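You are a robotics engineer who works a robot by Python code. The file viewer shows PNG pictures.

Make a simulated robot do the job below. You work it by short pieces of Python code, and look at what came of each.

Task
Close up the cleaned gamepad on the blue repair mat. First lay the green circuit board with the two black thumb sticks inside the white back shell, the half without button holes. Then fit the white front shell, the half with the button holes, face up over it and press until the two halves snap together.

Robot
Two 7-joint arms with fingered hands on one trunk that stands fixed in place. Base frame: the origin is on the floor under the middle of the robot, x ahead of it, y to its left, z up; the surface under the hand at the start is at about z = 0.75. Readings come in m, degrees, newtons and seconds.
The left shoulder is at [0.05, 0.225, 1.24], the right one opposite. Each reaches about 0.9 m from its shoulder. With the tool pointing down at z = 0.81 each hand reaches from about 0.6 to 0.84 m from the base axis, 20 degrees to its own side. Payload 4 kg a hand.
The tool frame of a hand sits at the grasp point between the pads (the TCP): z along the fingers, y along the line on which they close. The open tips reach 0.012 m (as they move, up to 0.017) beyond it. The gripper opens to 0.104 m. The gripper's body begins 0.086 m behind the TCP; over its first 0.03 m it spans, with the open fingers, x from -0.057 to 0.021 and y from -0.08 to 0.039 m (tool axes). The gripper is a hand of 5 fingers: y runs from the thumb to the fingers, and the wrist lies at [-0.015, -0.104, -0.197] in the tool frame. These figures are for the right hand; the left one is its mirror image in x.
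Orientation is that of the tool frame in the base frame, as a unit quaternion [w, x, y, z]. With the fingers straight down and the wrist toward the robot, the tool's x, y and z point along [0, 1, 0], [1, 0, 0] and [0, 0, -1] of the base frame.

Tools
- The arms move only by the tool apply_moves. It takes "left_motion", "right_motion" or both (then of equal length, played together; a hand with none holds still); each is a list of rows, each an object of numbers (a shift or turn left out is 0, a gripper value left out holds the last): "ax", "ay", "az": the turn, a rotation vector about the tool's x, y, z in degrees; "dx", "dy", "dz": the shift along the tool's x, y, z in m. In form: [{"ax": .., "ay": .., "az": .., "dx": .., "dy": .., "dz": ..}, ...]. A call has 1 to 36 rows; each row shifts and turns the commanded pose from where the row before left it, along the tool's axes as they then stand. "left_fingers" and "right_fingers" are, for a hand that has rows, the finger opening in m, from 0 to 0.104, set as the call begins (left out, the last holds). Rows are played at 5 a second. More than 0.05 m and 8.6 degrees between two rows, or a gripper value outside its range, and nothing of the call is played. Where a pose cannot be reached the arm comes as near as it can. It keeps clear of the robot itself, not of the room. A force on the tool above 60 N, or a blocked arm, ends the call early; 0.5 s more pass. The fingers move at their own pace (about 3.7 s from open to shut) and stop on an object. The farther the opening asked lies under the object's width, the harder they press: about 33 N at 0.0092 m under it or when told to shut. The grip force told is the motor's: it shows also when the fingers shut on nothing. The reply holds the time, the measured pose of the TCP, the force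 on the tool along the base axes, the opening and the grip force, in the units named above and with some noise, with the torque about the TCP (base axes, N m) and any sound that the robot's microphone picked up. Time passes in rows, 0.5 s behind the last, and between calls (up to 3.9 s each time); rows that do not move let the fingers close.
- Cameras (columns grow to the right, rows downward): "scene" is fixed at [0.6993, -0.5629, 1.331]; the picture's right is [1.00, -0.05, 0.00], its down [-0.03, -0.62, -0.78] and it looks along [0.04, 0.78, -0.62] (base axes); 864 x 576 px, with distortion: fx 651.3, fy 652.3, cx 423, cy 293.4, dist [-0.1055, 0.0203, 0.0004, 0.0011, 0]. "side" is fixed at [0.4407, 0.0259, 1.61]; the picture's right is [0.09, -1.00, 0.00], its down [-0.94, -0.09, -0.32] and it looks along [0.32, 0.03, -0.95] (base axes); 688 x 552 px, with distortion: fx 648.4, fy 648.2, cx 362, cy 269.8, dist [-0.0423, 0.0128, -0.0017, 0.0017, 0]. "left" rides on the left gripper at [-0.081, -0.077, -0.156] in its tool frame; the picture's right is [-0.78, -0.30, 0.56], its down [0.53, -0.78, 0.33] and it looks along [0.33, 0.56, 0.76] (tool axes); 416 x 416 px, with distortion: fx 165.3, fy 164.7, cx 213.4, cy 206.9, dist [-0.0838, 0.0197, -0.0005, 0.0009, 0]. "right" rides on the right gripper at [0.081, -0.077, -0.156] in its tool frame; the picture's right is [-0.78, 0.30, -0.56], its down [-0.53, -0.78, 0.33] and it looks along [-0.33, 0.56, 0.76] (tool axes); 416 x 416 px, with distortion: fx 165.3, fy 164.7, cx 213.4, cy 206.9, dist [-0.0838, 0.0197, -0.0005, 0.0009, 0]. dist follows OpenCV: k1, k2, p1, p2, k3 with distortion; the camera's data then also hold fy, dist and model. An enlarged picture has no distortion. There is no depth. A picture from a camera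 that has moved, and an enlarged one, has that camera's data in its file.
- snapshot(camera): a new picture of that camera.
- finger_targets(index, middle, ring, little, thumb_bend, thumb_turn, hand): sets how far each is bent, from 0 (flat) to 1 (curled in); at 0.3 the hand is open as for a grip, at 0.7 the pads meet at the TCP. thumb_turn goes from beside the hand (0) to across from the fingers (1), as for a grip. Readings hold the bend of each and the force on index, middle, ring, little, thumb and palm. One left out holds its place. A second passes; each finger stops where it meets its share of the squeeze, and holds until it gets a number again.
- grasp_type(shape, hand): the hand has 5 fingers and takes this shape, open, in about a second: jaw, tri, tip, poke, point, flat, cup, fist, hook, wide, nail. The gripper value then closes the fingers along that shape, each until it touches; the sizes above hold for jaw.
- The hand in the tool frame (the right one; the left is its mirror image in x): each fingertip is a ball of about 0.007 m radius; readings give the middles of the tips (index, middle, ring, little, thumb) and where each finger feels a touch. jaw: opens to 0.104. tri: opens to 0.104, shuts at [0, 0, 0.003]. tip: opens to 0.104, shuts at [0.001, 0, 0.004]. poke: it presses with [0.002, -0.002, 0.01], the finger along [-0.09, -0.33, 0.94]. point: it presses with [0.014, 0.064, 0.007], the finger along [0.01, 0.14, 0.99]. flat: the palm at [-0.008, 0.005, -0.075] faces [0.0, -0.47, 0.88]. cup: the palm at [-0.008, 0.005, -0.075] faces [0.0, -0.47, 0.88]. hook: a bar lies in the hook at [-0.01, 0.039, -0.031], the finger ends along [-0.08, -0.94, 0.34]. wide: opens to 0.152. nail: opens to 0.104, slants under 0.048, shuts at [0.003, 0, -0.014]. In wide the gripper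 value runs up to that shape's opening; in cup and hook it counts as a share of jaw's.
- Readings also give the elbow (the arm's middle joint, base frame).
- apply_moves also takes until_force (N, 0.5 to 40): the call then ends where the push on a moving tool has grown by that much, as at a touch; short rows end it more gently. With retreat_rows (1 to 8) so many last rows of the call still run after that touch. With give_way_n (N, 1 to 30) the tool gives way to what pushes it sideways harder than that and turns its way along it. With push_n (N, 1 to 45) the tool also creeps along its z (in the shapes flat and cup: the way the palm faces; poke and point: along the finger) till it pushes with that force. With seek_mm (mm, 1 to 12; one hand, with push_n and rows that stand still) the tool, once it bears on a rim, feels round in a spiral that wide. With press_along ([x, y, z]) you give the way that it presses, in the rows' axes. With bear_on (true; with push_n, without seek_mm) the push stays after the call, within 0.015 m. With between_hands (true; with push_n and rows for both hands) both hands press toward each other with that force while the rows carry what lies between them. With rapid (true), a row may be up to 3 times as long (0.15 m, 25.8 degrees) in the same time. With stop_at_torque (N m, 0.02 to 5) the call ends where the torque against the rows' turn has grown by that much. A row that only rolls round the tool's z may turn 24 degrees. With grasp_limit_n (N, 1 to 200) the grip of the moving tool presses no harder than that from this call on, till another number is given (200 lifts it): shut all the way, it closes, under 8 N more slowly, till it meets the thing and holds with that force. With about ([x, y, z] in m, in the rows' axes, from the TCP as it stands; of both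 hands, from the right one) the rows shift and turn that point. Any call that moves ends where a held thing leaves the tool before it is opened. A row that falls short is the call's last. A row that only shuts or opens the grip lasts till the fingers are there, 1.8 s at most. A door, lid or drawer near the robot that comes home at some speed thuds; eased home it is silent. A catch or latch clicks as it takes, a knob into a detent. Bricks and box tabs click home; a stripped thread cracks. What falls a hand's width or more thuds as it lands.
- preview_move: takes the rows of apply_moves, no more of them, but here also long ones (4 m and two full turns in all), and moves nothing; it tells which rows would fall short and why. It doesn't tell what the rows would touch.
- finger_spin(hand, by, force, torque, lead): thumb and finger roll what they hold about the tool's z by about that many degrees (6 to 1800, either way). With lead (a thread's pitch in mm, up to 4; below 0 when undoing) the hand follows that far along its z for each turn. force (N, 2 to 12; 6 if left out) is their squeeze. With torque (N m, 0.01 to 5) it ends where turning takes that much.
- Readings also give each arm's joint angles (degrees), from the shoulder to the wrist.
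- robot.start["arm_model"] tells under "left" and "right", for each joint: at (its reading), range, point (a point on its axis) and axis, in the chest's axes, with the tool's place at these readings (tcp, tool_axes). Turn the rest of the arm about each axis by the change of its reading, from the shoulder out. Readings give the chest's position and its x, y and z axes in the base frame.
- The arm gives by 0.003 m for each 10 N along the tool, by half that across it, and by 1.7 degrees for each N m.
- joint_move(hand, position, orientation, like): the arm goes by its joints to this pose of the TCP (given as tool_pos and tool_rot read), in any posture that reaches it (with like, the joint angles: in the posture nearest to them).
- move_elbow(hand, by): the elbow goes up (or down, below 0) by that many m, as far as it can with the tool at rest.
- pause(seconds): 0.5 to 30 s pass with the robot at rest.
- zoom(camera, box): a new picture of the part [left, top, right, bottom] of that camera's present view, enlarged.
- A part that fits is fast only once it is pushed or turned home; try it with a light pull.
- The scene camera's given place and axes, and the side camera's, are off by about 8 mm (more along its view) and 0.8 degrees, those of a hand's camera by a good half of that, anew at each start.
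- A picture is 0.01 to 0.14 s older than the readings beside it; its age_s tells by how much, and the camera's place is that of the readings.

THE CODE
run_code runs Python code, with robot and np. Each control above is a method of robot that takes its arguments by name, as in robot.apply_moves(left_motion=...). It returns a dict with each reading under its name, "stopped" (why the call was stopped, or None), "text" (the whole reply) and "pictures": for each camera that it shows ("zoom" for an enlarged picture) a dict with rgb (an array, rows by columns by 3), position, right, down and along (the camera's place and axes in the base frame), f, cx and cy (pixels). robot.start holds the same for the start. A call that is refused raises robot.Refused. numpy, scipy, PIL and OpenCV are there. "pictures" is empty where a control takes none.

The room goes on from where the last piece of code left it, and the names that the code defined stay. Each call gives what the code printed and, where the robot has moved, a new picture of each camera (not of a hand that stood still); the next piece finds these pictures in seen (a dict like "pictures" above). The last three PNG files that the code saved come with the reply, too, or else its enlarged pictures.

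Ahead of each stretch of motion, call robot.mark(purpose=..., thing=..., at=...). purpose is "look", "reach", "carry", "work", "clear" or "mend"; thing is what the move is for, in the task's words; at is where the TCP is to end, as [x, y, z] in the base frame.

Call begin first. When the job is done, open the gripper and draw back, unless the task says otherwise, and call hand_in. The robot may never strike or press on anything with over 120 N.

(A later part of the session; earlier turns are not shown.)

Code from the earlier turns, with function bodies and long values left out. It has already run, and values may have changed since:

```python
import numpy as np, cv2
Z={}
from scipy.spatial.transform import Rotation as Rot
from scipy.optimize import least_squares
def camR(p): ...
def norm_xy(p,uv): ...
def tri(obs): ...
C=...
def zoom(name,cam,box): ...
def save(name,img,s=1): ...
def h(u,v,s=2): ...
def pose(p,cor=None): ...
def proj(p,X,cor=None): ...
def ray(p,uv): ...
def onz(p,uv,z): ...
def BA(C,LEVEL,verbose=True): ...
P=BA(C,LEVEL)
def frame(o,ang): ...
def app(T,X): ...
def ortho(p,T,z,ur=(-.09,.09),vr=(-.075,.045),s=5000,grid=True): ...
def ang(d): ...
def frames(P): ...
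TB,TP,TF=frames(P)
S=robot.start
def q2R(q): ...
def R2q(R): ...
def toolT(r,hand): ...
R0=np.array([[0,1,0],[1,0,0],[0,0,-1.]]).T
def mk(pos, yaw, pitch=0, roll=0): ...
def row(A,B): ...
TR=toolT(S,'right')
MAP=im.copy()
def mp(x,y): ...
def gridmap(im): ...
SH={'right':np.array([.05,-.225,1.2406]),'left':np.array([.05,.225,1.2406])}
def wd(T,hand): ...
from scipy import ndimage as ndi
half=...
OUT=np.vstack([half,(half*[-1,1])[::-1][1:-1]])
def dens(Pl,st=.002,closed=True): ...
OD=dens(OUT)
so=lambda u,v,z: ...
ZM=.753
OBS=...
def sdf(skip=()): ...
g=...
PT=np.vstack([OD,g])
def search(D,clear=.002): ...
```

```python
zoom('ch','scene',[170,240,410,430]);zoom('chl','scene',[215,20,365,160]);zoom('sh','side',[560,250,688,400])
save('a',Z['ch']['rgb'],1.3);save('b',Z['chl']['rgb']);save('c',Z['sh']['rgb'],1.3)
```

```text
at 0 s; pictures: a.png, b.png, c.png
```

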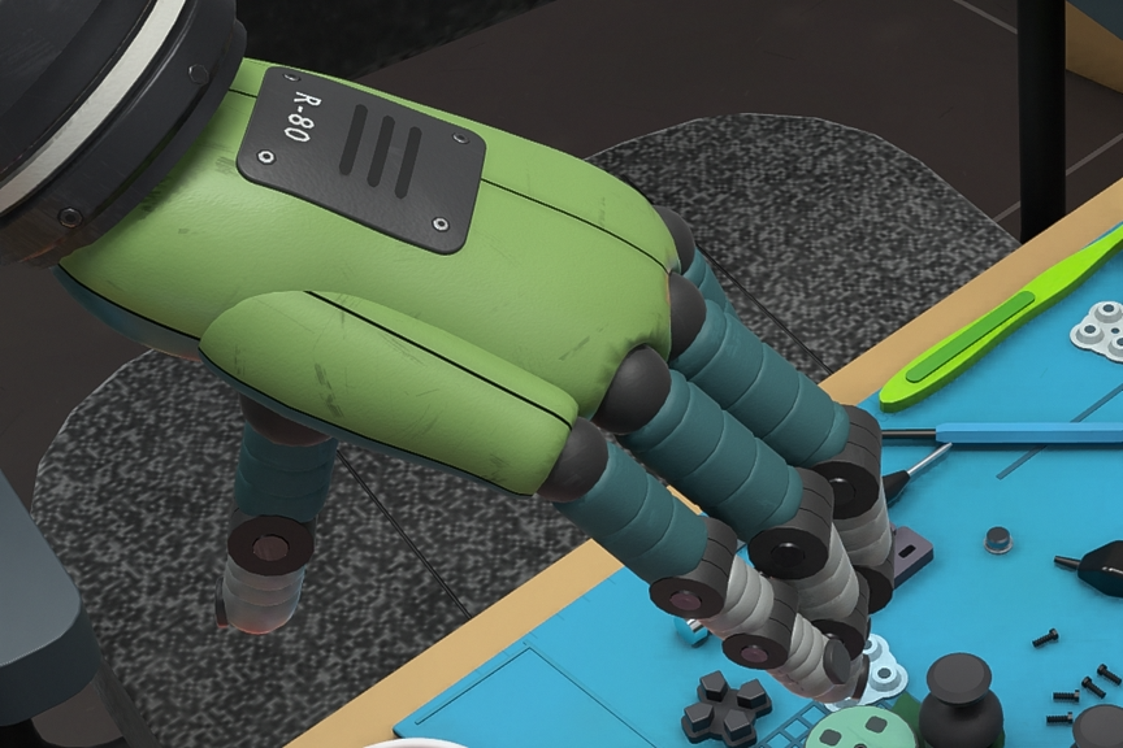

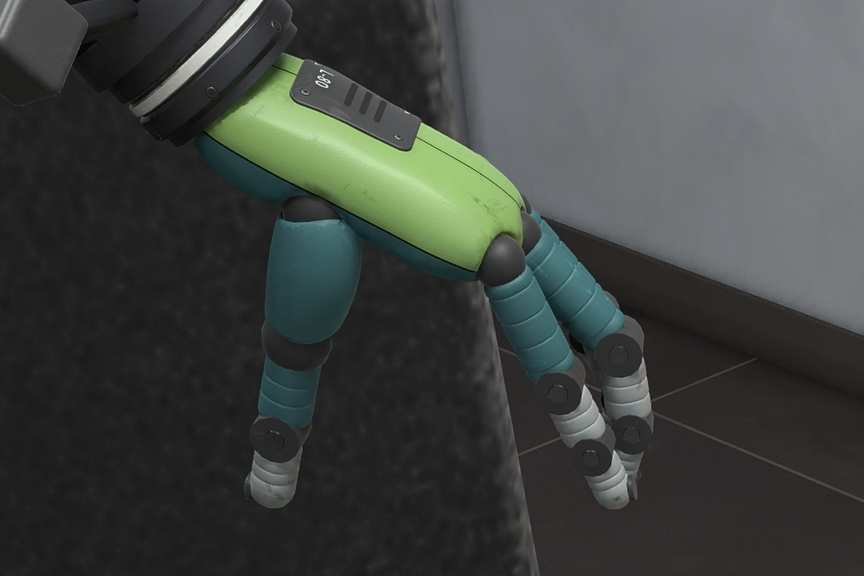

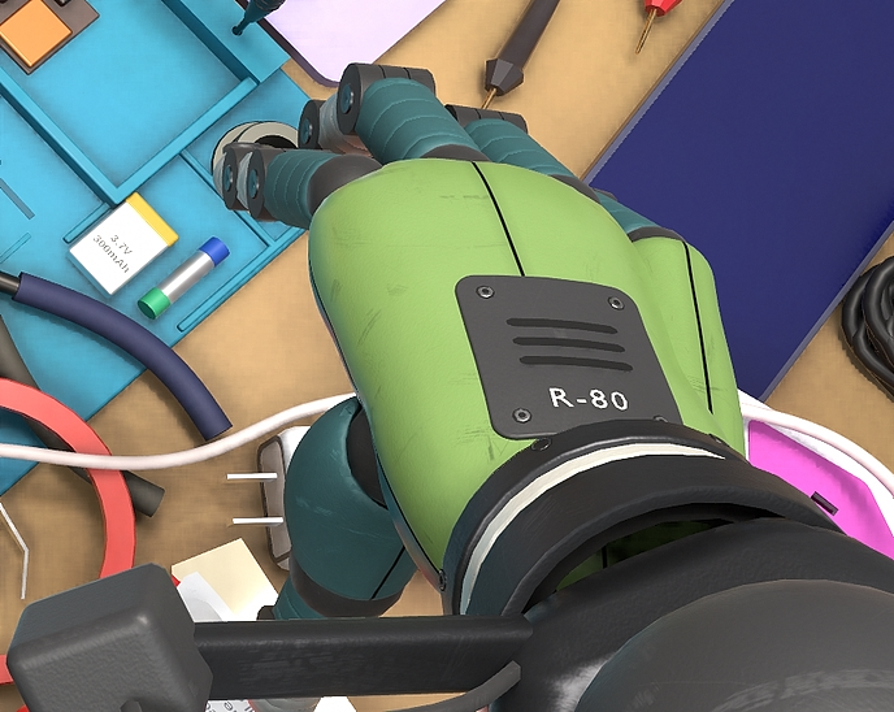

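```python
def draw(p,polys,s=2,col=(255,0,0),im=None,closed=True):
    if im is None: im=cv2.resize(np.ascontiguousarray(p['rgb']),None,fx=s,fy=s,interpolation=cv2.INTER_CUBIC)
    for X in polys:
        uv=(np.atleast_2d(proj(p,X))+.5)*s-.5
        cv2.polylines(im,[np.round(uv*16).astype(np.int32)],closed,col,1,cv2.LINE_AA,4)
    return im
def circ(c,r,n=40): a=np.linspace(0,2*np.pi,n,endpoint=False);return np.array(c)+np.c_[r*np.cos(a),r*np.sin(a),0*a]
def hull(p,X,s,im,col=(255,255,0)):
    uv=(proj(p,X)+.5)*s-.5;hh=cv2.convexHull(np.round(uv*16).astype(np.int32));cv2.polylines(im,[hh],True,col,1,cv2.LINE_AA,4);return im
rs=np.random.RandomState(0);SP=rs.randn(1500,3);SP/=np.linalg.norm(SP,axis=1)[:,None]
def gam(im,g=.55): return (255*(im/255.)**g).astype(np.uint8)
for k in('cp','lp','rp'):
    p=Z[k];im=gam(draw(p,[]))
    for u in(-.02265,.02265):
        im=draw(p,[app(TP,circ([u,-.0224,z],r)) for z,r in((.7851,.007),(.784,.0093),(.7825,.0093))],im=im)
        hull(p,app(TP,SP*[.0122,.0122,.009]+[u,-.0224,.769]),2,im)
    save(k,im[100:760,480:1480] if k=='cp' else im)
```

```text
at 0 s; pictures: cp.png, lp.png, rp.png
```

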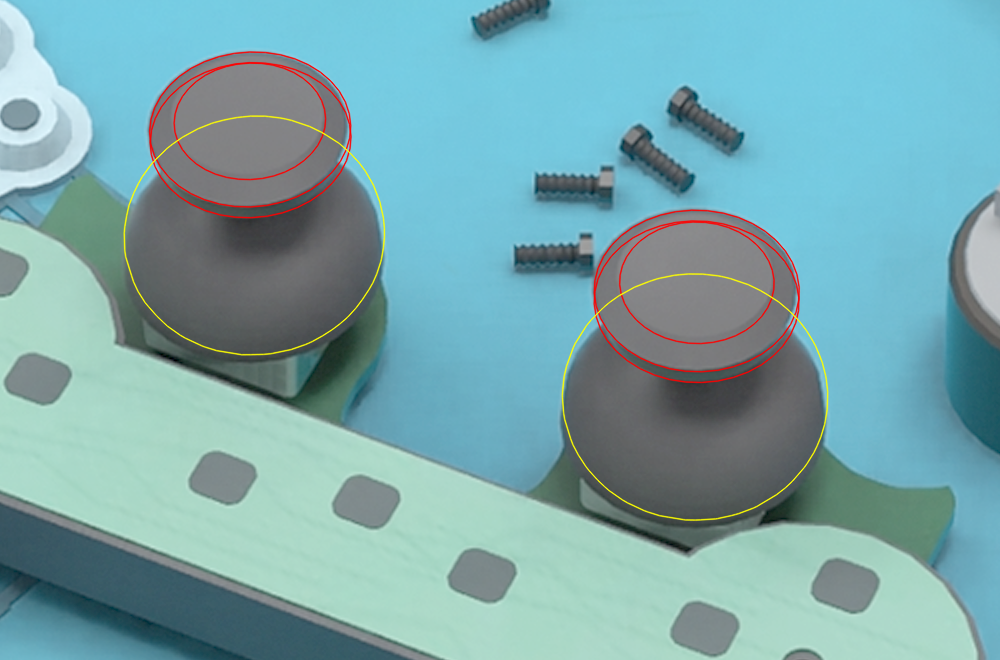

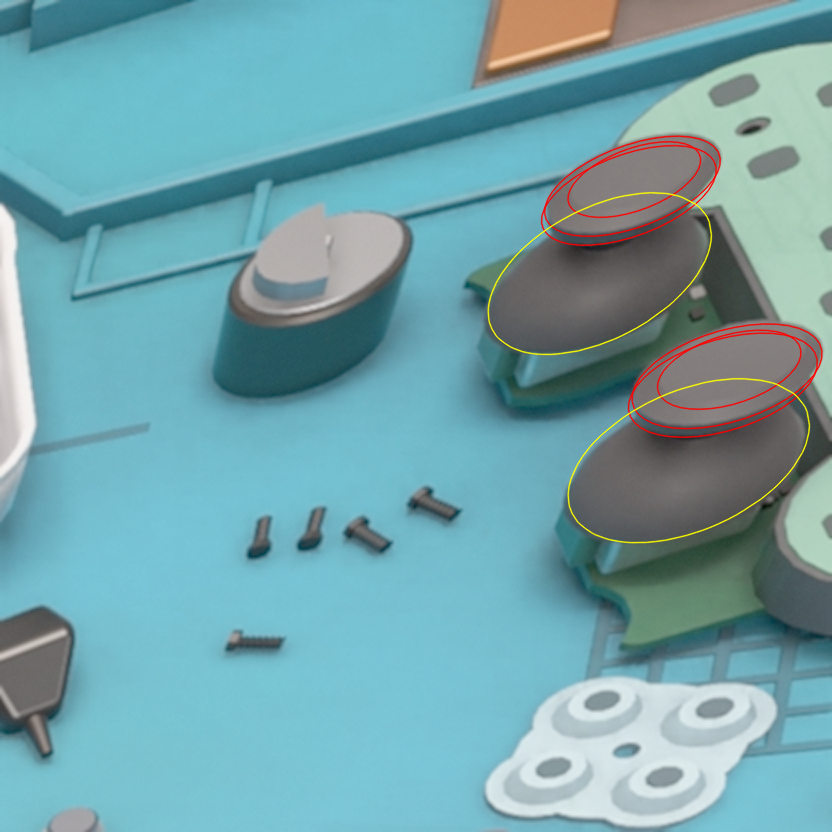

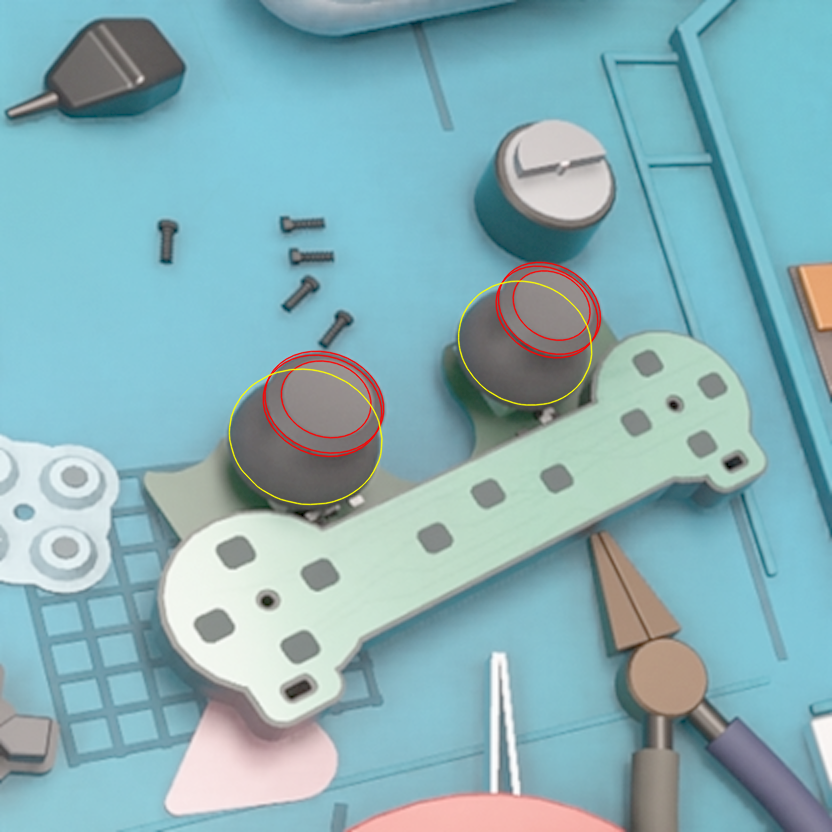

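```python
INS={'trig':-.0010,'awl':.001,'btn':.001,'motor':-.002,'scr':.001,'scr1':.001,'ridge':.001,'spud':.005,'lowr':.004}
OUTf=(OUT*1000).astype(np.float32)
OBD={k:dens(np.array(v),.002) for k,v in OBS.items() if k in INS}
m=np.zeros((1600,1600),np.uint8);cv2.fillPoly(m,[np.round(OUT*5000+800).astype(np.int32)],1)
SD=(ndi.distance_transform_edt(1-m)-ndi.distance_transform_edt(m))/5000
def clear(o,vb):
    R=Rot.from_euler('z',vb-90,degrees=True).as_matrix()[:2,:2];r={}
    for k,v in OBD.items():
        q=np.clip(((v-o)@R*5000+800).round().astype(int),0,1599);r[k]=SD[q[:,1],q[:,0]].min()
    return r
for vb in (-90,-80,-75,-72,-69,-66,-63,-60,-57):
  for skip in ((),('spud',)):
    best=None;R=Rot.from_euler('z',vb-90,degrees=True).as_matrix()[:2,:2]
    for x in np.arange(.808,.835,.001):
        for y in np.arange(-.05,.012,.001):
            o=np.array([x,y]);d=np.linalg.norm(np.r_[o+R@[.0226,-.0262],.791]-SH['right'])
            if best and d>=best[0]: continue
            c=clear(o,vb)
            if all(c[k]+INS[k]>=0 for k in c if k not in skip): best=(d,o,c)
    print(vb,skip,round(best[0],4),best[1],{k:round(v*1000,1) for k,v in best[2].items() if v<.006}) if best else print(vb,skip,None)
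zoom('cs','scene',[465,310,513,342]);zoom('rs','right',[95,100,125,130])
save('a',Z['cs']['rgb']);save('b',Z['rs']['rgb'],2)
```

```text
-90 () 0.8991 [ 0.824 -0.047] {'trig': np.float64(1.0), 'ridge': np.float64(-0.7)}
-90 ('spud',) 0.8991 [ 0.824 -0.047] {'trig': np.float64(1.0), 'ridge': np.float64(-0.7)}
-80 () 0.8997 [ 0.825 -0.029] {'trig': np.float64(1.0), 'awl': np.float64(5.0), 'spud': np.float64(5.2)}
-80 ('spud',) 0.8997 [ 0.825 -0.029] {'trig': np.float64(1.0), 'awl': np.float64(5.0), 'spud': np.float64(5.2)}
-75 () 0.8989 [ 0.823 -0.017] {'trig': np.float64(1.2), 'awl': np.float64(-0.8), 'spud': np.float64(-2.5)}
-75 ('spud',) 0.8989 [ 0.823 -0.017] {'trig': np.float64(1.2), 'awl': np.float64(-0.8), 'spud': np.float64(-2.5)}
-72 () 0.8984 [ 0.823 -0.014] {'trig': np.float64(1.2), 'awl': np.float64(0.3), 'spud': np.float64(-3.7)}
-72 ('spud',) 0.8984 [ 0.823 -0.014] {'trig': np.float64(1.2), 'awl': np.float64(0.3), 'spud': np.float64(-3.7)}
-69 () 0.8978 [ 0.823 -0.012] {'trig': np.float64(1.0), 'awl': np.float64(2.5), 'spud': np.float64(-3.7)}
-69 ('spud',) 0.8975 [ 0.822 -0.01 ] {'trig': np.float64(1.0), 'awl': np.float64(0.4), 'spud': np.float64(-5.1)}
-66 () 0.8975 [ 0.823 -0.009] {'trig': np.float64(1.4), 'awl': np.float64(3.6), 'spud': np.float64(-4.5)}
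-66 ('spud',) 0.8966 [ 0.821 -0.006] {'trig': np.float64(1.3), 'awl': np.float64(0.6), 'spud': np.float64(-6.3)}
-63 () 0.897 [ 0.823 -0.007] {'trig': np.float64(1.2), 'awl': np.float64(5.6), 'spud': np.float64(-4.7)}
-63 ('spud',) 0.8952 [ 0.819 -0.001] {'trig': np.float64(1.2), 'awl': np.float64(-0.6), 'spud': np.float64(-7.0)}
-60 () 0.8971 [ 0.824 -0.006] {'trig': np.float64(1.0), 'spud': np.float64(-4.3)}
-60 ('spud',) 0.8948 [0.819 0.001] {'trig': np.float64(1.4), 'awl': np.float64(-0.7), 'spud': np.float64(-6.5)}
-57 () 0.897 [ 0.824 -0.003] {'trig': np.float64(1.2), 'awl': np.float64(5.0), 'spud': np.float64(-4.9)}
-57 ('spud',) 0.8944 [0.819 0.003] {'trig': np.float64(1.3), 'awl': np.float64(-1.0), 'spud': np.float64(-6.4)}
at 0 s; pictures: a.png, b.png
```

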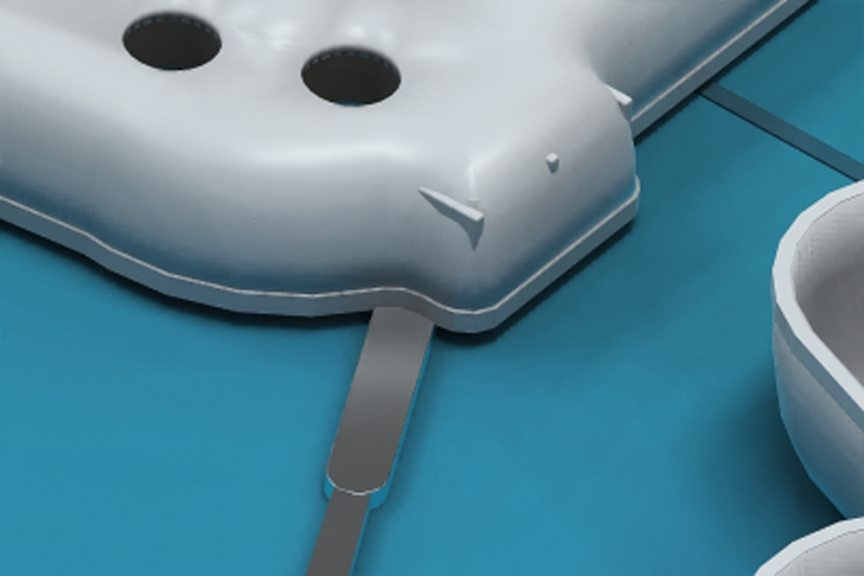

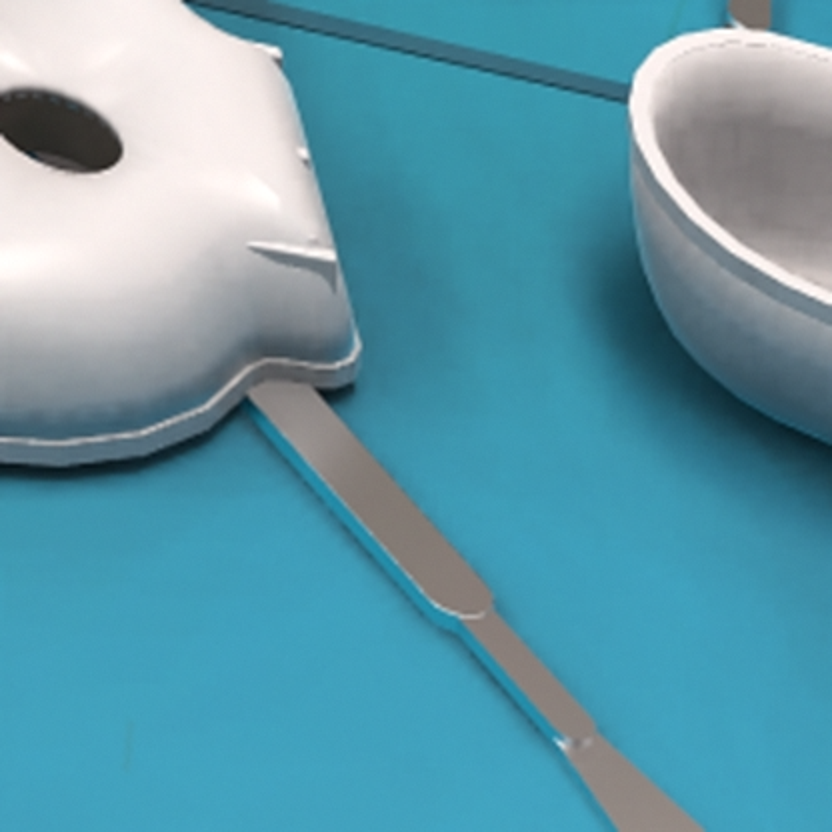

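```python
C['m_line2']=[('so',h(163,754,1.5)),('co',h(111,198,1.2))]
C['m_btn']=[('so',h(344,764,1.5)),('co',h(110,301,1.2))]
C['m_awl']+=[('so',h(133,215,1.5)),('co',h(628,117,1.2))]
C['m_line']+=[('so',h(768,409,1.5))]
C['m_grid']=[('sp',(341,425)),('cp',(211,381)),('rp',h(382,704))]
LEVEL=[['b_hL','b_hR'],['b_uL','b_uR'],['b_iL','b_iR','b_sL','b_sR'],['m_corner','m_line','m_line2','m_grid'],['m_pad','m_pad2']]
P=BA(C,LEVEL)
TB,TP,TF=frames(P)
for T,pre in((TB,'b_'),(TP,'p_'),(TF,'f_')):
    print(pre,T[:3,3],ang(T[:3,0]))
```

```text
scene [-3.255  -0.2729 -0.4727] [-0.4145  0.3079 -0.443 ]
side [-0.2591  0.2957 -8.6465] [ 0.0376 -0.2878  0.1052]
right [-1.9231  0.3195  5.8533] [-0.0121 -0.4573 -0.1088]
left [-0.5107 -2.0462 -1.7132] [-0.0042  0.3267 -0.0425]
b_hL [0.8654 0.0502 0.7662] [4.5 2.7 4.7] [1.0, 0.3, 0.6, 0.6, 0.3]
b_uL [0.9053 0.0224 0.7725] [4.8 2.7 4.7] [1.5, 0.8, 0.4, 0.2]
b_iL [0.8852 0.0017 0.7638] [4.6 2.6 4.8] [0.7, 0.7, 0.2, 0.1]
b_sL [0.8563 0.0084 0.7638] [4.4 2.6 4.8] [0.7, 0.4, 0.3, 0.3]
b_c [ 0.8572 -0.0218  0.7607] [4.4 2.6 4.8] [0.4, 0.4, 0.2]
b_sR [ 0.8268 -0.0262  0.7639] [4.2 2.5 4.8] [0.2, 0.1, 0.0, 0.4]
b_iR [ 0.8379 -0.0534  0.7639] [4.3 2.6 4.8] [0.6, 0.2, 0.2, 0.2]
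b_uR [ 0.8207 -0.0767  0.7723] [4.1 2.6 4.7] [0.7, 0.4, 0.3, 1.1]
b_hR [ 0.7872 -0.0418  0.7661] [3.9 2.5 4.7] [0.4, 0.2, 0.4, 0.7]
p_hL [ 0.7384 -0.1423  0.7675] [3.6 2.7 4.7] [0.1, 0.1, 0.3, 0.3]
p_hR [ 0.6617 -0.1024  0.7672] [3.2 2.5 4.7] [0.3, 0.1, 0.5]
p_slL [ 0.7346 -0.1582  0.7677] [3.6 2.8 4.7] [0.5, 0.2, 0.4]
p_slR [ 0.651  -0.1145  0.767 ] [3.1 2.5 4.7] [0.7, 0.3, 0.4]
p_c [ 0.7001 -0.1225  0.7674] [3.4 2.6 4.7] [0.3, 0.1, 0.4]
p_cL [ 0.7103 -0.1311  0.7676] [3.4 2.6 4.7] [0.5, 0.3, 0.1]
p_cR [ 0.6871 -0.119   0.7673] [3.3 2.6 4.7] [0.3, 0.4, 0.3]
p_stL [ 0.7304 -0.113   0.7853] [3.5 2.6 4.6] [0.2, 0.3, 0.8, 1.8]
p_stR [ 0.6902 -0.0921  0.785 ] [3.3 2.5 4.6] [0.7, 0.1, 0.8, 1.6]
f_b1 [0.8224 0.1078 0.77  ] [4.2 2.8 4.7] [0.4, 0.1, 0.2, 0.3]
f_b2 [0.8165 0.0921 0.7702] [4.2 2.7 4.7] [0.1, 0.1, 0.1, 0.3]
f_b3 [0.8067 0.1137 0.7697] [4.1 2.8 4.7] [0.5, 0.1, 0.2, 0.4]
f_b4 [0.8008 0.0979 0.7699] [4.1 2.7 4.7] [0.4, 0.2, 0.2, 0.5]
f_home [0.8439 0.1374 0.7698] [4.4 2.9 4.7] [0.4, 0.5, 0.5, 0.1]
f_dp [0.8789 0.1692 0.7693] [4.7 3.2 4.7] [0.9, 0.3, 0.8, 0.4]
f_sL [0.8451 0.1684 0.7691] [4.4 3.1 4.7] [0.2, 0.2]
f_sR [0.8128 0.1365 0.7694] [4.2 2.9 4.7] [0.1, 0.1]
m_corner [0.8464 0.241  0.7529] [4.5 3.6 4.9] [0.3, 0.2, 0.9]
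m_awl [0.7959 0.0304 0.7569] [4.  2.5 4.8] [0.3, 1.1, 0.4, 0.9, 0.5, 0.7]
m_twz [ 0.6781 -0.1396  0.7585] [3.3 2.7 4.8] [0.3, 0.4, 0.8]
m_line [ 0.7725 -0.0777  0.753 ] [3.9 2.6 4.9] [0.2, 0.1, 0.2, 0.2]
m_pad [ 0.659  -0.0632  0.7543] [3.2 2.4 4.8] [0.5, 0.3, 0.7]
m_pad2 [0.7457 0.0864 0.7544] [3.7 2.6 4.8] [0.1, 0.1, 0.1]
m_line2 [0.7035 0.0178 0.753 ] [3.4 2.5 4.9] [0.3, 0.3]
m_btn [ 0.7028 -0.0115  0.7579] [3.4 2.4 4.8] [0.7, 0.5]
m_grid [ 0.6611 -0.1274  0.753 ] [3.2 2.6 4.9] [0.9, 0.2, 0.7]
b_ [ 0.8615 -0.0258  0.    ] -130.47374167752625
p_ [ 0.7    -0.1224  0.    ] 152.4596056289889
f_ [0.8452 0.136  0.    ] -135.40664697344798
at 0 s; pictures: none, as the robot has not moved
```

```python
def grip(th,fi,roll,tt=(0,-.022,.007),ft=(.002,.022,.008)):
    # tool pose that puts thumb tip (tool coords tt) and finger tip (ft) on the line th->fi
    th,fi,tt,ft=map(np.array,(th,fi,tt,ft));d=fi-th;d/=np.linalg.norm(d)
    T=mk([0,0,0],ang(d),np.degrees(np.arcsin(d[2])),roll);e=(ft-tt)/np.linalg.norm(ft-tt)
    c=np.cross(e,[0,1,0]);T[:3,:3]=T[:3,:3]@Rot.from_rotvec(c/max(np.linalg.norm(c),1e-9)*np.arccos(e[1])).as_matrix()
    T[:3,3]=(th+fi)/2-T[:3,:3]@((tt+ft)/2);return T
AM=S['arm_model']
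def fk(hand,q):
    m=AM[hand];T=np.eye(4);el=None
    for i in range(7):
        if i==3: el=app(T,m['point'][3])+[0,0,1.2406]
        A=np.eye(4);a=np.array(m['axis'][i]);A[:3,:3]=Rot.from_rotvec(a/np.linalg.norm(a)*np.radians(q[i]-m['at'][i])).as_matrix();p=np.array(m['point'][i]);A[:3,3]=p-A[:3,:3]@p;T=T@A
    E=np.eye(4);E[:3,:3]=np.array(m['tool_axes']).T;E[:3,3]=m['tcp'];T=T@E;T[2,3]+=1.2406;return T,el
def ik(hand,T,q0):
    rg=np.array(AM[hand]['range'])
    def f(q):
        A,_=fk(hand,q);return np.r_[(A[:3,3]-T[:3,3])*1000,np.degrees(Rot.from_matrix(A[:3,:3].T@T[:3,:3]).as_rotvec())*3,(q-q0)*.01]
    s=least_squares(f,np.clip(q0,rg[:,0]+1,rg[:,1]-1),bounds=(rg[:,0],rg[:,1]));return s.x
def interp(A,B,t):
    T=np.eye(4);T[:3,:3]=A[:3,:3]@Rot.from_rotvec(t*Rot.from_matrix(A[:3,:3].T@B[:3,:3]).as_rotvec()).as_matrix();T[:3,3]=A[:3,3]*(1-t)+B[:3,3]*t;return T
def ikpath(hand,Ts,q):
    for A,B in zip(Ts[:-1],Ts[1:]):
        for t in np.linspace(0,1,9)[1:]: q=ik(hand,interp(A,B,t),np.array(q))
        print(' wd %.4f'%wd(B,hand),np.round(q),fk(hand,q)[1])
    return q
inv=np.linalg.inv
TB1=frame([.822,-.004,0],-63-90)
for roll in (-20,-25,-30,-35,-40):
    G=grip(app(TB,[.085,-.044,.767]),app(TB,[.0414,-.0535,.7705]),roll)
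    G1=TB1@inv(TB)@G
    print(roll,G[:3,3],G[:3,2],round(wd(G,'right'),4),round(wd(G1,'right'),4),'cam',app(G,[.081,-.077,-.156]))
G=grip(app(TB,[.085,-.044,.767]),app(TB,[.0414,-.0535,.7705]),-35)
ikpath('right',[TR,G,TB1@inv(TB)@G],S['right_joint angles'])
```

```text
-20 [ 0.7816 -0.0422  0.7761] [ 0.3472 -0.077  -0.9346] 0.6931 0.661 cam [ 0.6247 -0.0552  0.8858]
-25 [ 0.7811 -0.0419  0.7759] [ 0.417  -0.1174 -0.9013] 0.6839 0.6591 cam [ 0.6161 -0.0496  0.8737]
-30 [ 0.7805 -0.0416  0.7757] [ 0.4837 -0.1567 -0.8611] 0.6761 0.6586 cam [ 0.6085 -0.0444  0.8608]
-35 [ 0.78   -0.0413  0.7754] [ 0.5467 -0.1946 -0.8144] 0.6698 0.6595 cam [ 0.602  -0.0396  0.8471]
-40 [ 0.7795 -0.041   0.7751] [ 0.6057 -0.231  -0.7614] 0.6652 0.6618 cam [ 0.5966 -0.0355  0.8328]
 wd 0.6698 [ 55.   1. -58.  28.  54. -17. -52.] [ 0.3423 -0.2118  1.0475]
 wd 0.6595 [ 46. -10. -43.  36. -18. -36.  11.] [ 0.3078 -0.1514  1.0147]
at 0 s; pictures: none, as the robot has not moved
```

```python
CMD={'right':toolT(S,'right'),'left':toolT(S,'left')}
for hd in CMD:
    CMD[hd][:3,:3]=R0;CMD[hd][:3,3]=np.array(AM[hd]['tcp'])+[0,0,1.2406]
LOG=[]
def path(Ts,step=.03,astep=6,nmin=2,ease=True,n=None):
    # smooth (corner-cut) path through poses, eased at both ends
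    Q=list(Ts)
    for _ in range(2 if len(Q)>2 else 0):
        N=[Q[0]]
        for i,(A,B) in enumerate(zip(Q[:-1],Q[1:])):
            if i>0:N.append(interp(A,B,.25))
            if i<len(Q)-2:N.append(interp(A,B,.75))
        Q=N+[Q[-1]]
    L=np.r_[0,np.cumsum([max(np.linalg.norm(B[:3,3]-A[:3,3])/step,np.degrees(Rot.from_matrix(A[:3,:3].T@B[:3,:3]).magnitude())/astep,1e-9) for A,B in zip(Q[:-1],Q[1:])])]
    n=n or max(nmin,int(np.ceil(L[-1]*(1.35 if ease else 1))));t=np.linspace(0,1,n+1)[1:]
    s=(0.4*t+0.6*(1-np.cos(np.pi*t))/2 if ease else t)*L[-1];out=[]
    for x in s:
        i=min(np.searchsorted(L,x,'right')-1,len(Q)-2);out.append(interp(Q[i],Q[i+1],min(1,(x-L[i])/(L[i+1]-L[i]))))
    return out
def rows(A,Ps):
    return [row(a,b) for a,b in zip([A]+Ps[:-1],Ps)]
def rep(r,hand):
    global LAST
    LAST=r;LOG.append(r);T=toolT(r,hand)
    print('stop:',r['stopped'],'| pos',T[:3,3],'err mm',np.round((T[:3,3]-CMD[hand][:3,3])*1000,1),'deg',np.round(np.degrees(Rot.from_matrix(T[:3,:3]@CMD[hand][:3,:3].T).as_rotvec()),2),'wd %.4f'%wd(T,hand))
    for k in('force','ft_torque','gripper_width','gripper_force','bend','finger forces','fingertips','joint angles'): print('  ',k,r.get(hand+'_'+k))
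    known=set(S.keys())
    for k in r:
        if k not in known: print('  *',k,r[k])
    print('   tips',np.round(app(T,r[hand+'_fingertips']),4).tolist())
def go(hand,Ts,fingers=None,step=.03,astep=6,still=0,ease=True,n=None,**kw):
    Ps=path([CMD[hand]]+list(Ts),step,astep,ease=ease,n=n) if Ts else []
    assert all(wd(p,hand)<.6785 for p in Ps),[round(wd(p,hand),4) for p in Ps]
    rw=rows(CMD[hand],Ps)+[dict(dx=0)]*still
    a={hand+'_motion':rw,**kw}
    if fingers is not None:a[hand+'_fingers']=fingers
    r=robot.apply_moves(**a)
    if Ps: CMD[hand]=Ps[-1].copy()
    rep(r,hand)
    if r['stopped']: CMD[hand]=toolT(r,hand)
    return r
def sh(T,d): T=T.copy();T[:3,3]+=d;return T
def mark(p,t,T): robot.mark(purpose=p,thing=t,at=[float(x) for x in T[:3,3]])
mark('reach','white back shell',G)
r=robot.grasp_type(shape='tip',hand='right');rep(r,'right')
r=go('right',[sh(G,[-.05,-.015,.09]),sh(G,[-.015,0,.04])],fingers=.052)
```

```text
stop: None | pos [ 0.6091 -0.1933  0.9421] err mm [-0.5 -0.5  0.3] deg [ 0.    0.   -0.08] wd 0.4660
   force [-0.1, -0.8, 0.3]
   ft_torque [0.03, -0.01, -0.04]
   gripper_width 0.1031
   gripper_force 0.1
   bend [0.31, 0.9, 0.92, 0.92, 0.3, 0.97]
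   finger forces [0.0, 0.0, 0.0, 0.0, 0.0, 0.1]
   fingertips [[0.0011, 0.058, 0.0028], [-0.0093, -0.0044, -0.0421], [-0.0242, -0.0076, -0.0495], [-0.0362, -0.0086, -0.0549], [-0.0007, -0.0592, 0.0019]]
   joint angles [36.8, 26.0, -29.4, 100.3, 22.4, -87.0, 30.9]
   tips [[0.6671, -0.1923, 0.9393], [0.6047, -0.2026, 0.9842], [0.6015, -0.2175, 0.9916], [0.6004, -0.2295, 0.997], [0.5499, -0.1939, 0.9402]]
stop: None | pos [ 0.7661 -0.0418  0.8143] err mm [ 1.1 -0.5 -1.1] deg [ 0.08 -0.02  0.01] wd 0.6403
   force [-0.1, -0.1, 0.2]
   ft_torque [-0.05, -0.04, 0.04]
   gripper_width 0.0514
   gripper_force 0.0
   bend [0.5, 0.93, 0.95, 0.96, 0.5, 1.0]
   finger forces [0.0, 0.0, 0.1, 0.0, 0.0, 0.0]
   fingertips [[0.0004, 0.0328, 0.0035], [-0.0083, -0.0039, -0.0463], [-0.0243, -0.0075, -0.0561], [-0.0366, -0.0075, -0.061], [0.0002, -0.034, 0.0037]]
   joint angles [52.6, 8.2, -58.5, 47.0, 37.1, -26.3, -31.9]
  * right joints allow a turn about the tool's z of [50.0, -40.0]
   tips [[0.7838, -0.014, 0.8153], [0.7445, -0.0401, 0.8562], [0.7482, -0.0488, 0.8728], [0.7539, -0.0535, 0.8838], [0.7513, -0.0718, 0.807]]
at 5 s; pictures: scene, right, side
```

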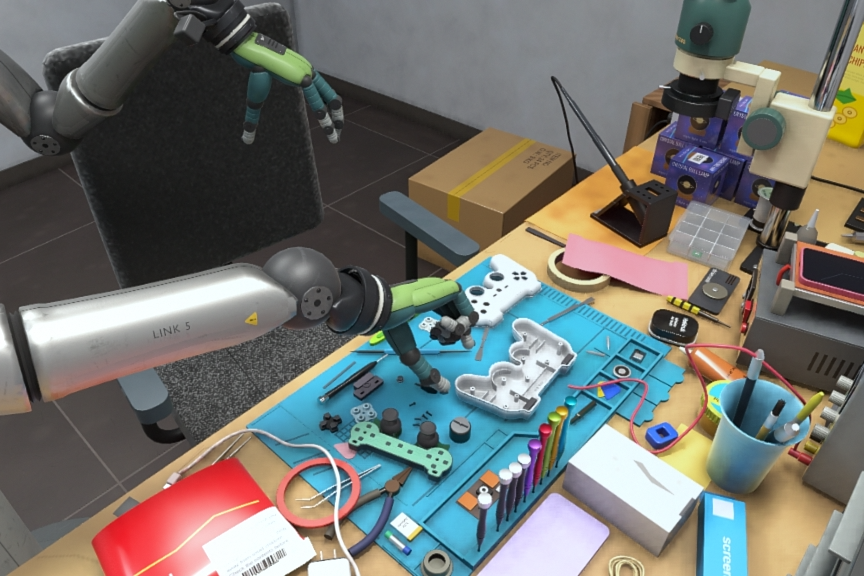

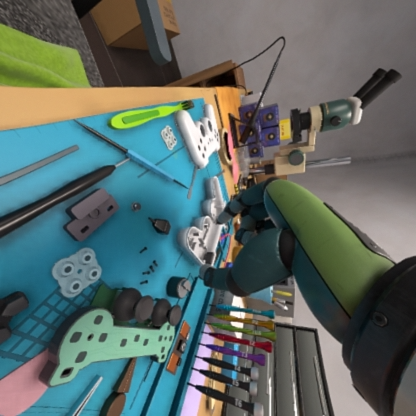

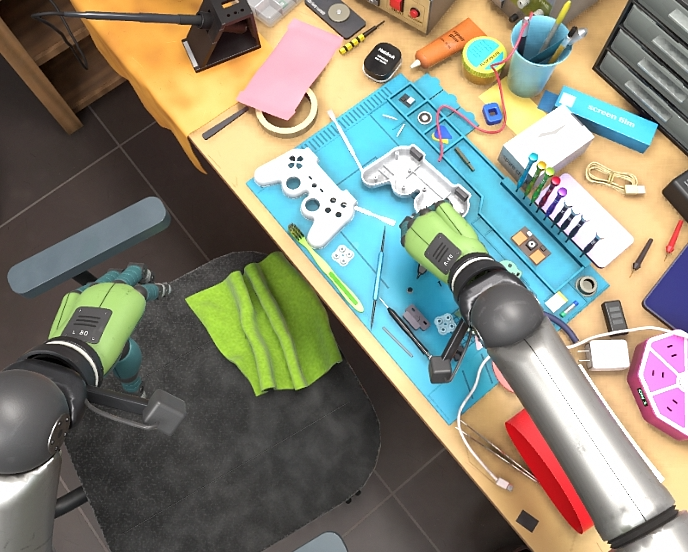

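```python
R1=LAST
def dots(p,pts,s=2,im=None,col=(255,0,0)):
    if im is None: im=draw(p,[],s)
    for X in pts:
        o,R=pose(p)
        if (X-o)@R[:,2]<=0: continue
        uv=(proj(p,X)+.5)*s-.5
        if np.abs(uv).max()<5000: cv2.circle(im,tuple(int(x) for x in np.round(uv*16)),32,col,-1,cv2.LINE_AA,4)
    return im
def tips(p,r,hand,im,s=2,idx=(0,4)):
    T=toolT(r,hand)
    for i in idx: hull(p,app(T,r[hand+'_fingertips'][i])+SP*.007,s,im)
    return im
zoom('r1a','right',[160,190,260,290]);zoom('r1b','right',[40,240,190,390]);zoom('r1c','right',[115,95,235,215])
for k in('r1a','r1b','r1c'): save(k,tips(Z[k],R1,'right',dots(Z[k],P.values())))
print(app(inv(toolT(R1,'right')),Z['r1a']['position']),app(inv(toolT(S,'right')),Z['rb']['position']),Z['r1a']['position'],Z['r1b']['position'])
```

```text
[ 0.0836 -0.0774 -0.1545] [ 0.0804 -0.0771 -0.1543] [ 0.5869 -0.0397  0.8831] [ 0.5869 -0.0397  0.8831]
at 5 s; pictures: r1a.png, r1b.png, r1c.png
```

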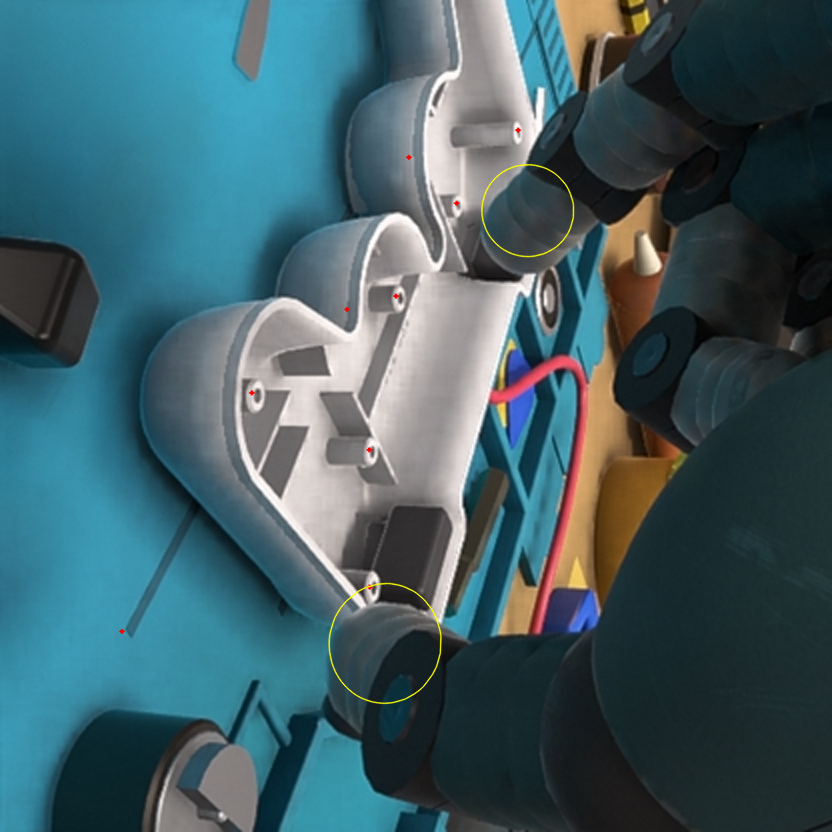

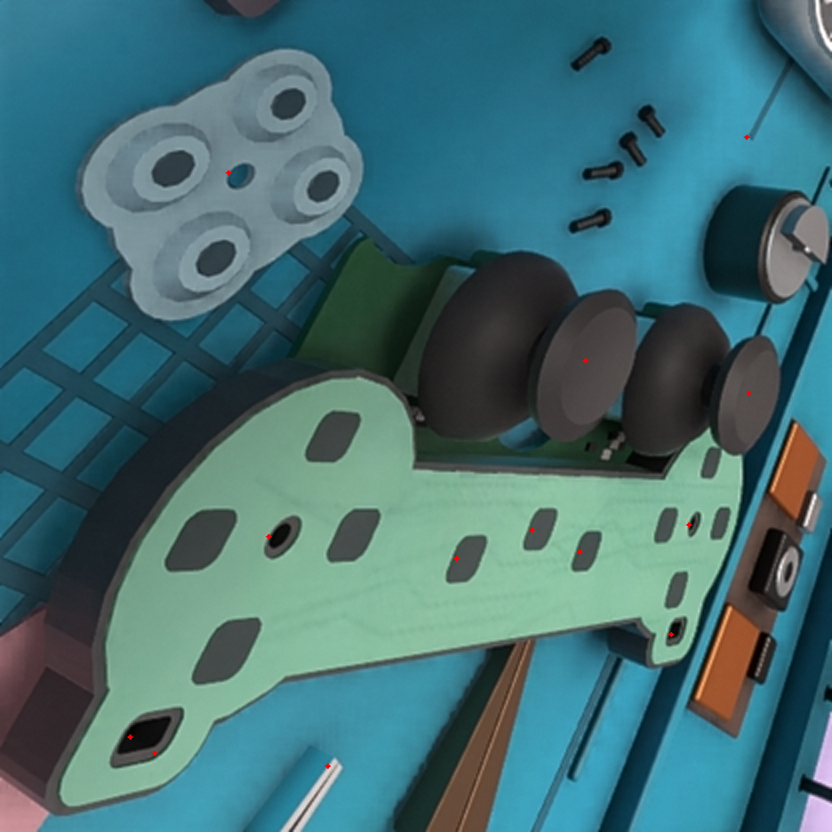

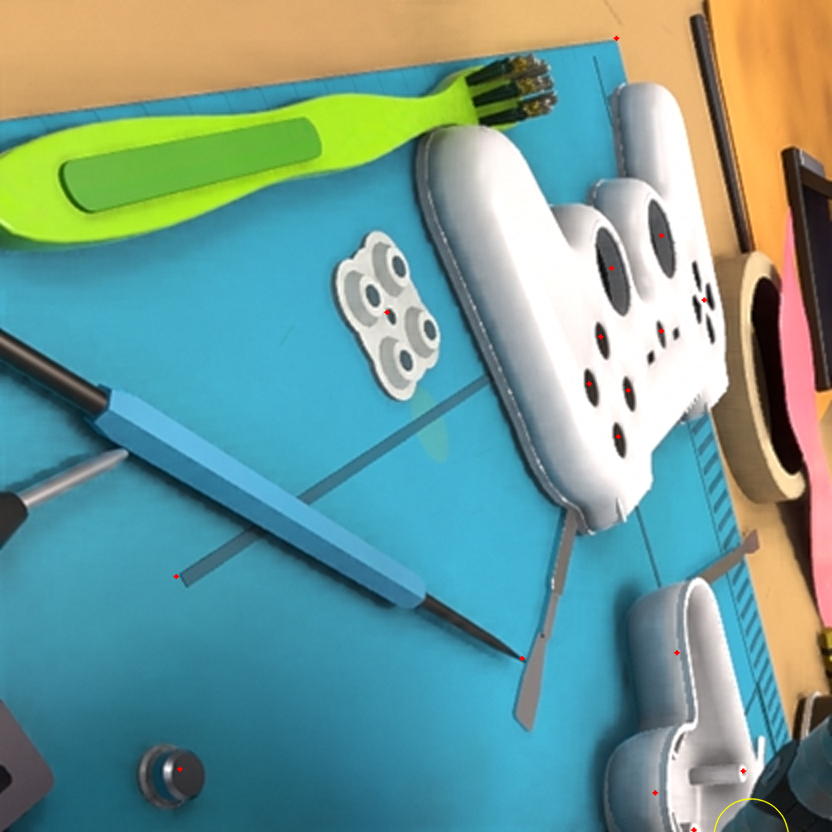

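```python
zoom('c1','scene',[370,265,580,405]);zoom('s1','side',[385,190,500,282])
save('a',tips(Z['c1'],R1,'right',draw(Z['c1'],[],2),idx=range(5))[:,:1100]);save('b',draw(Z['s1'],[],1.5))
save('c',tips(Z['chl'],S,'left',draw(Z['chl'],[],1),1,idx=range(5)))
```

```text
at 5 s; pictures: a.png, b.png, c.png
```

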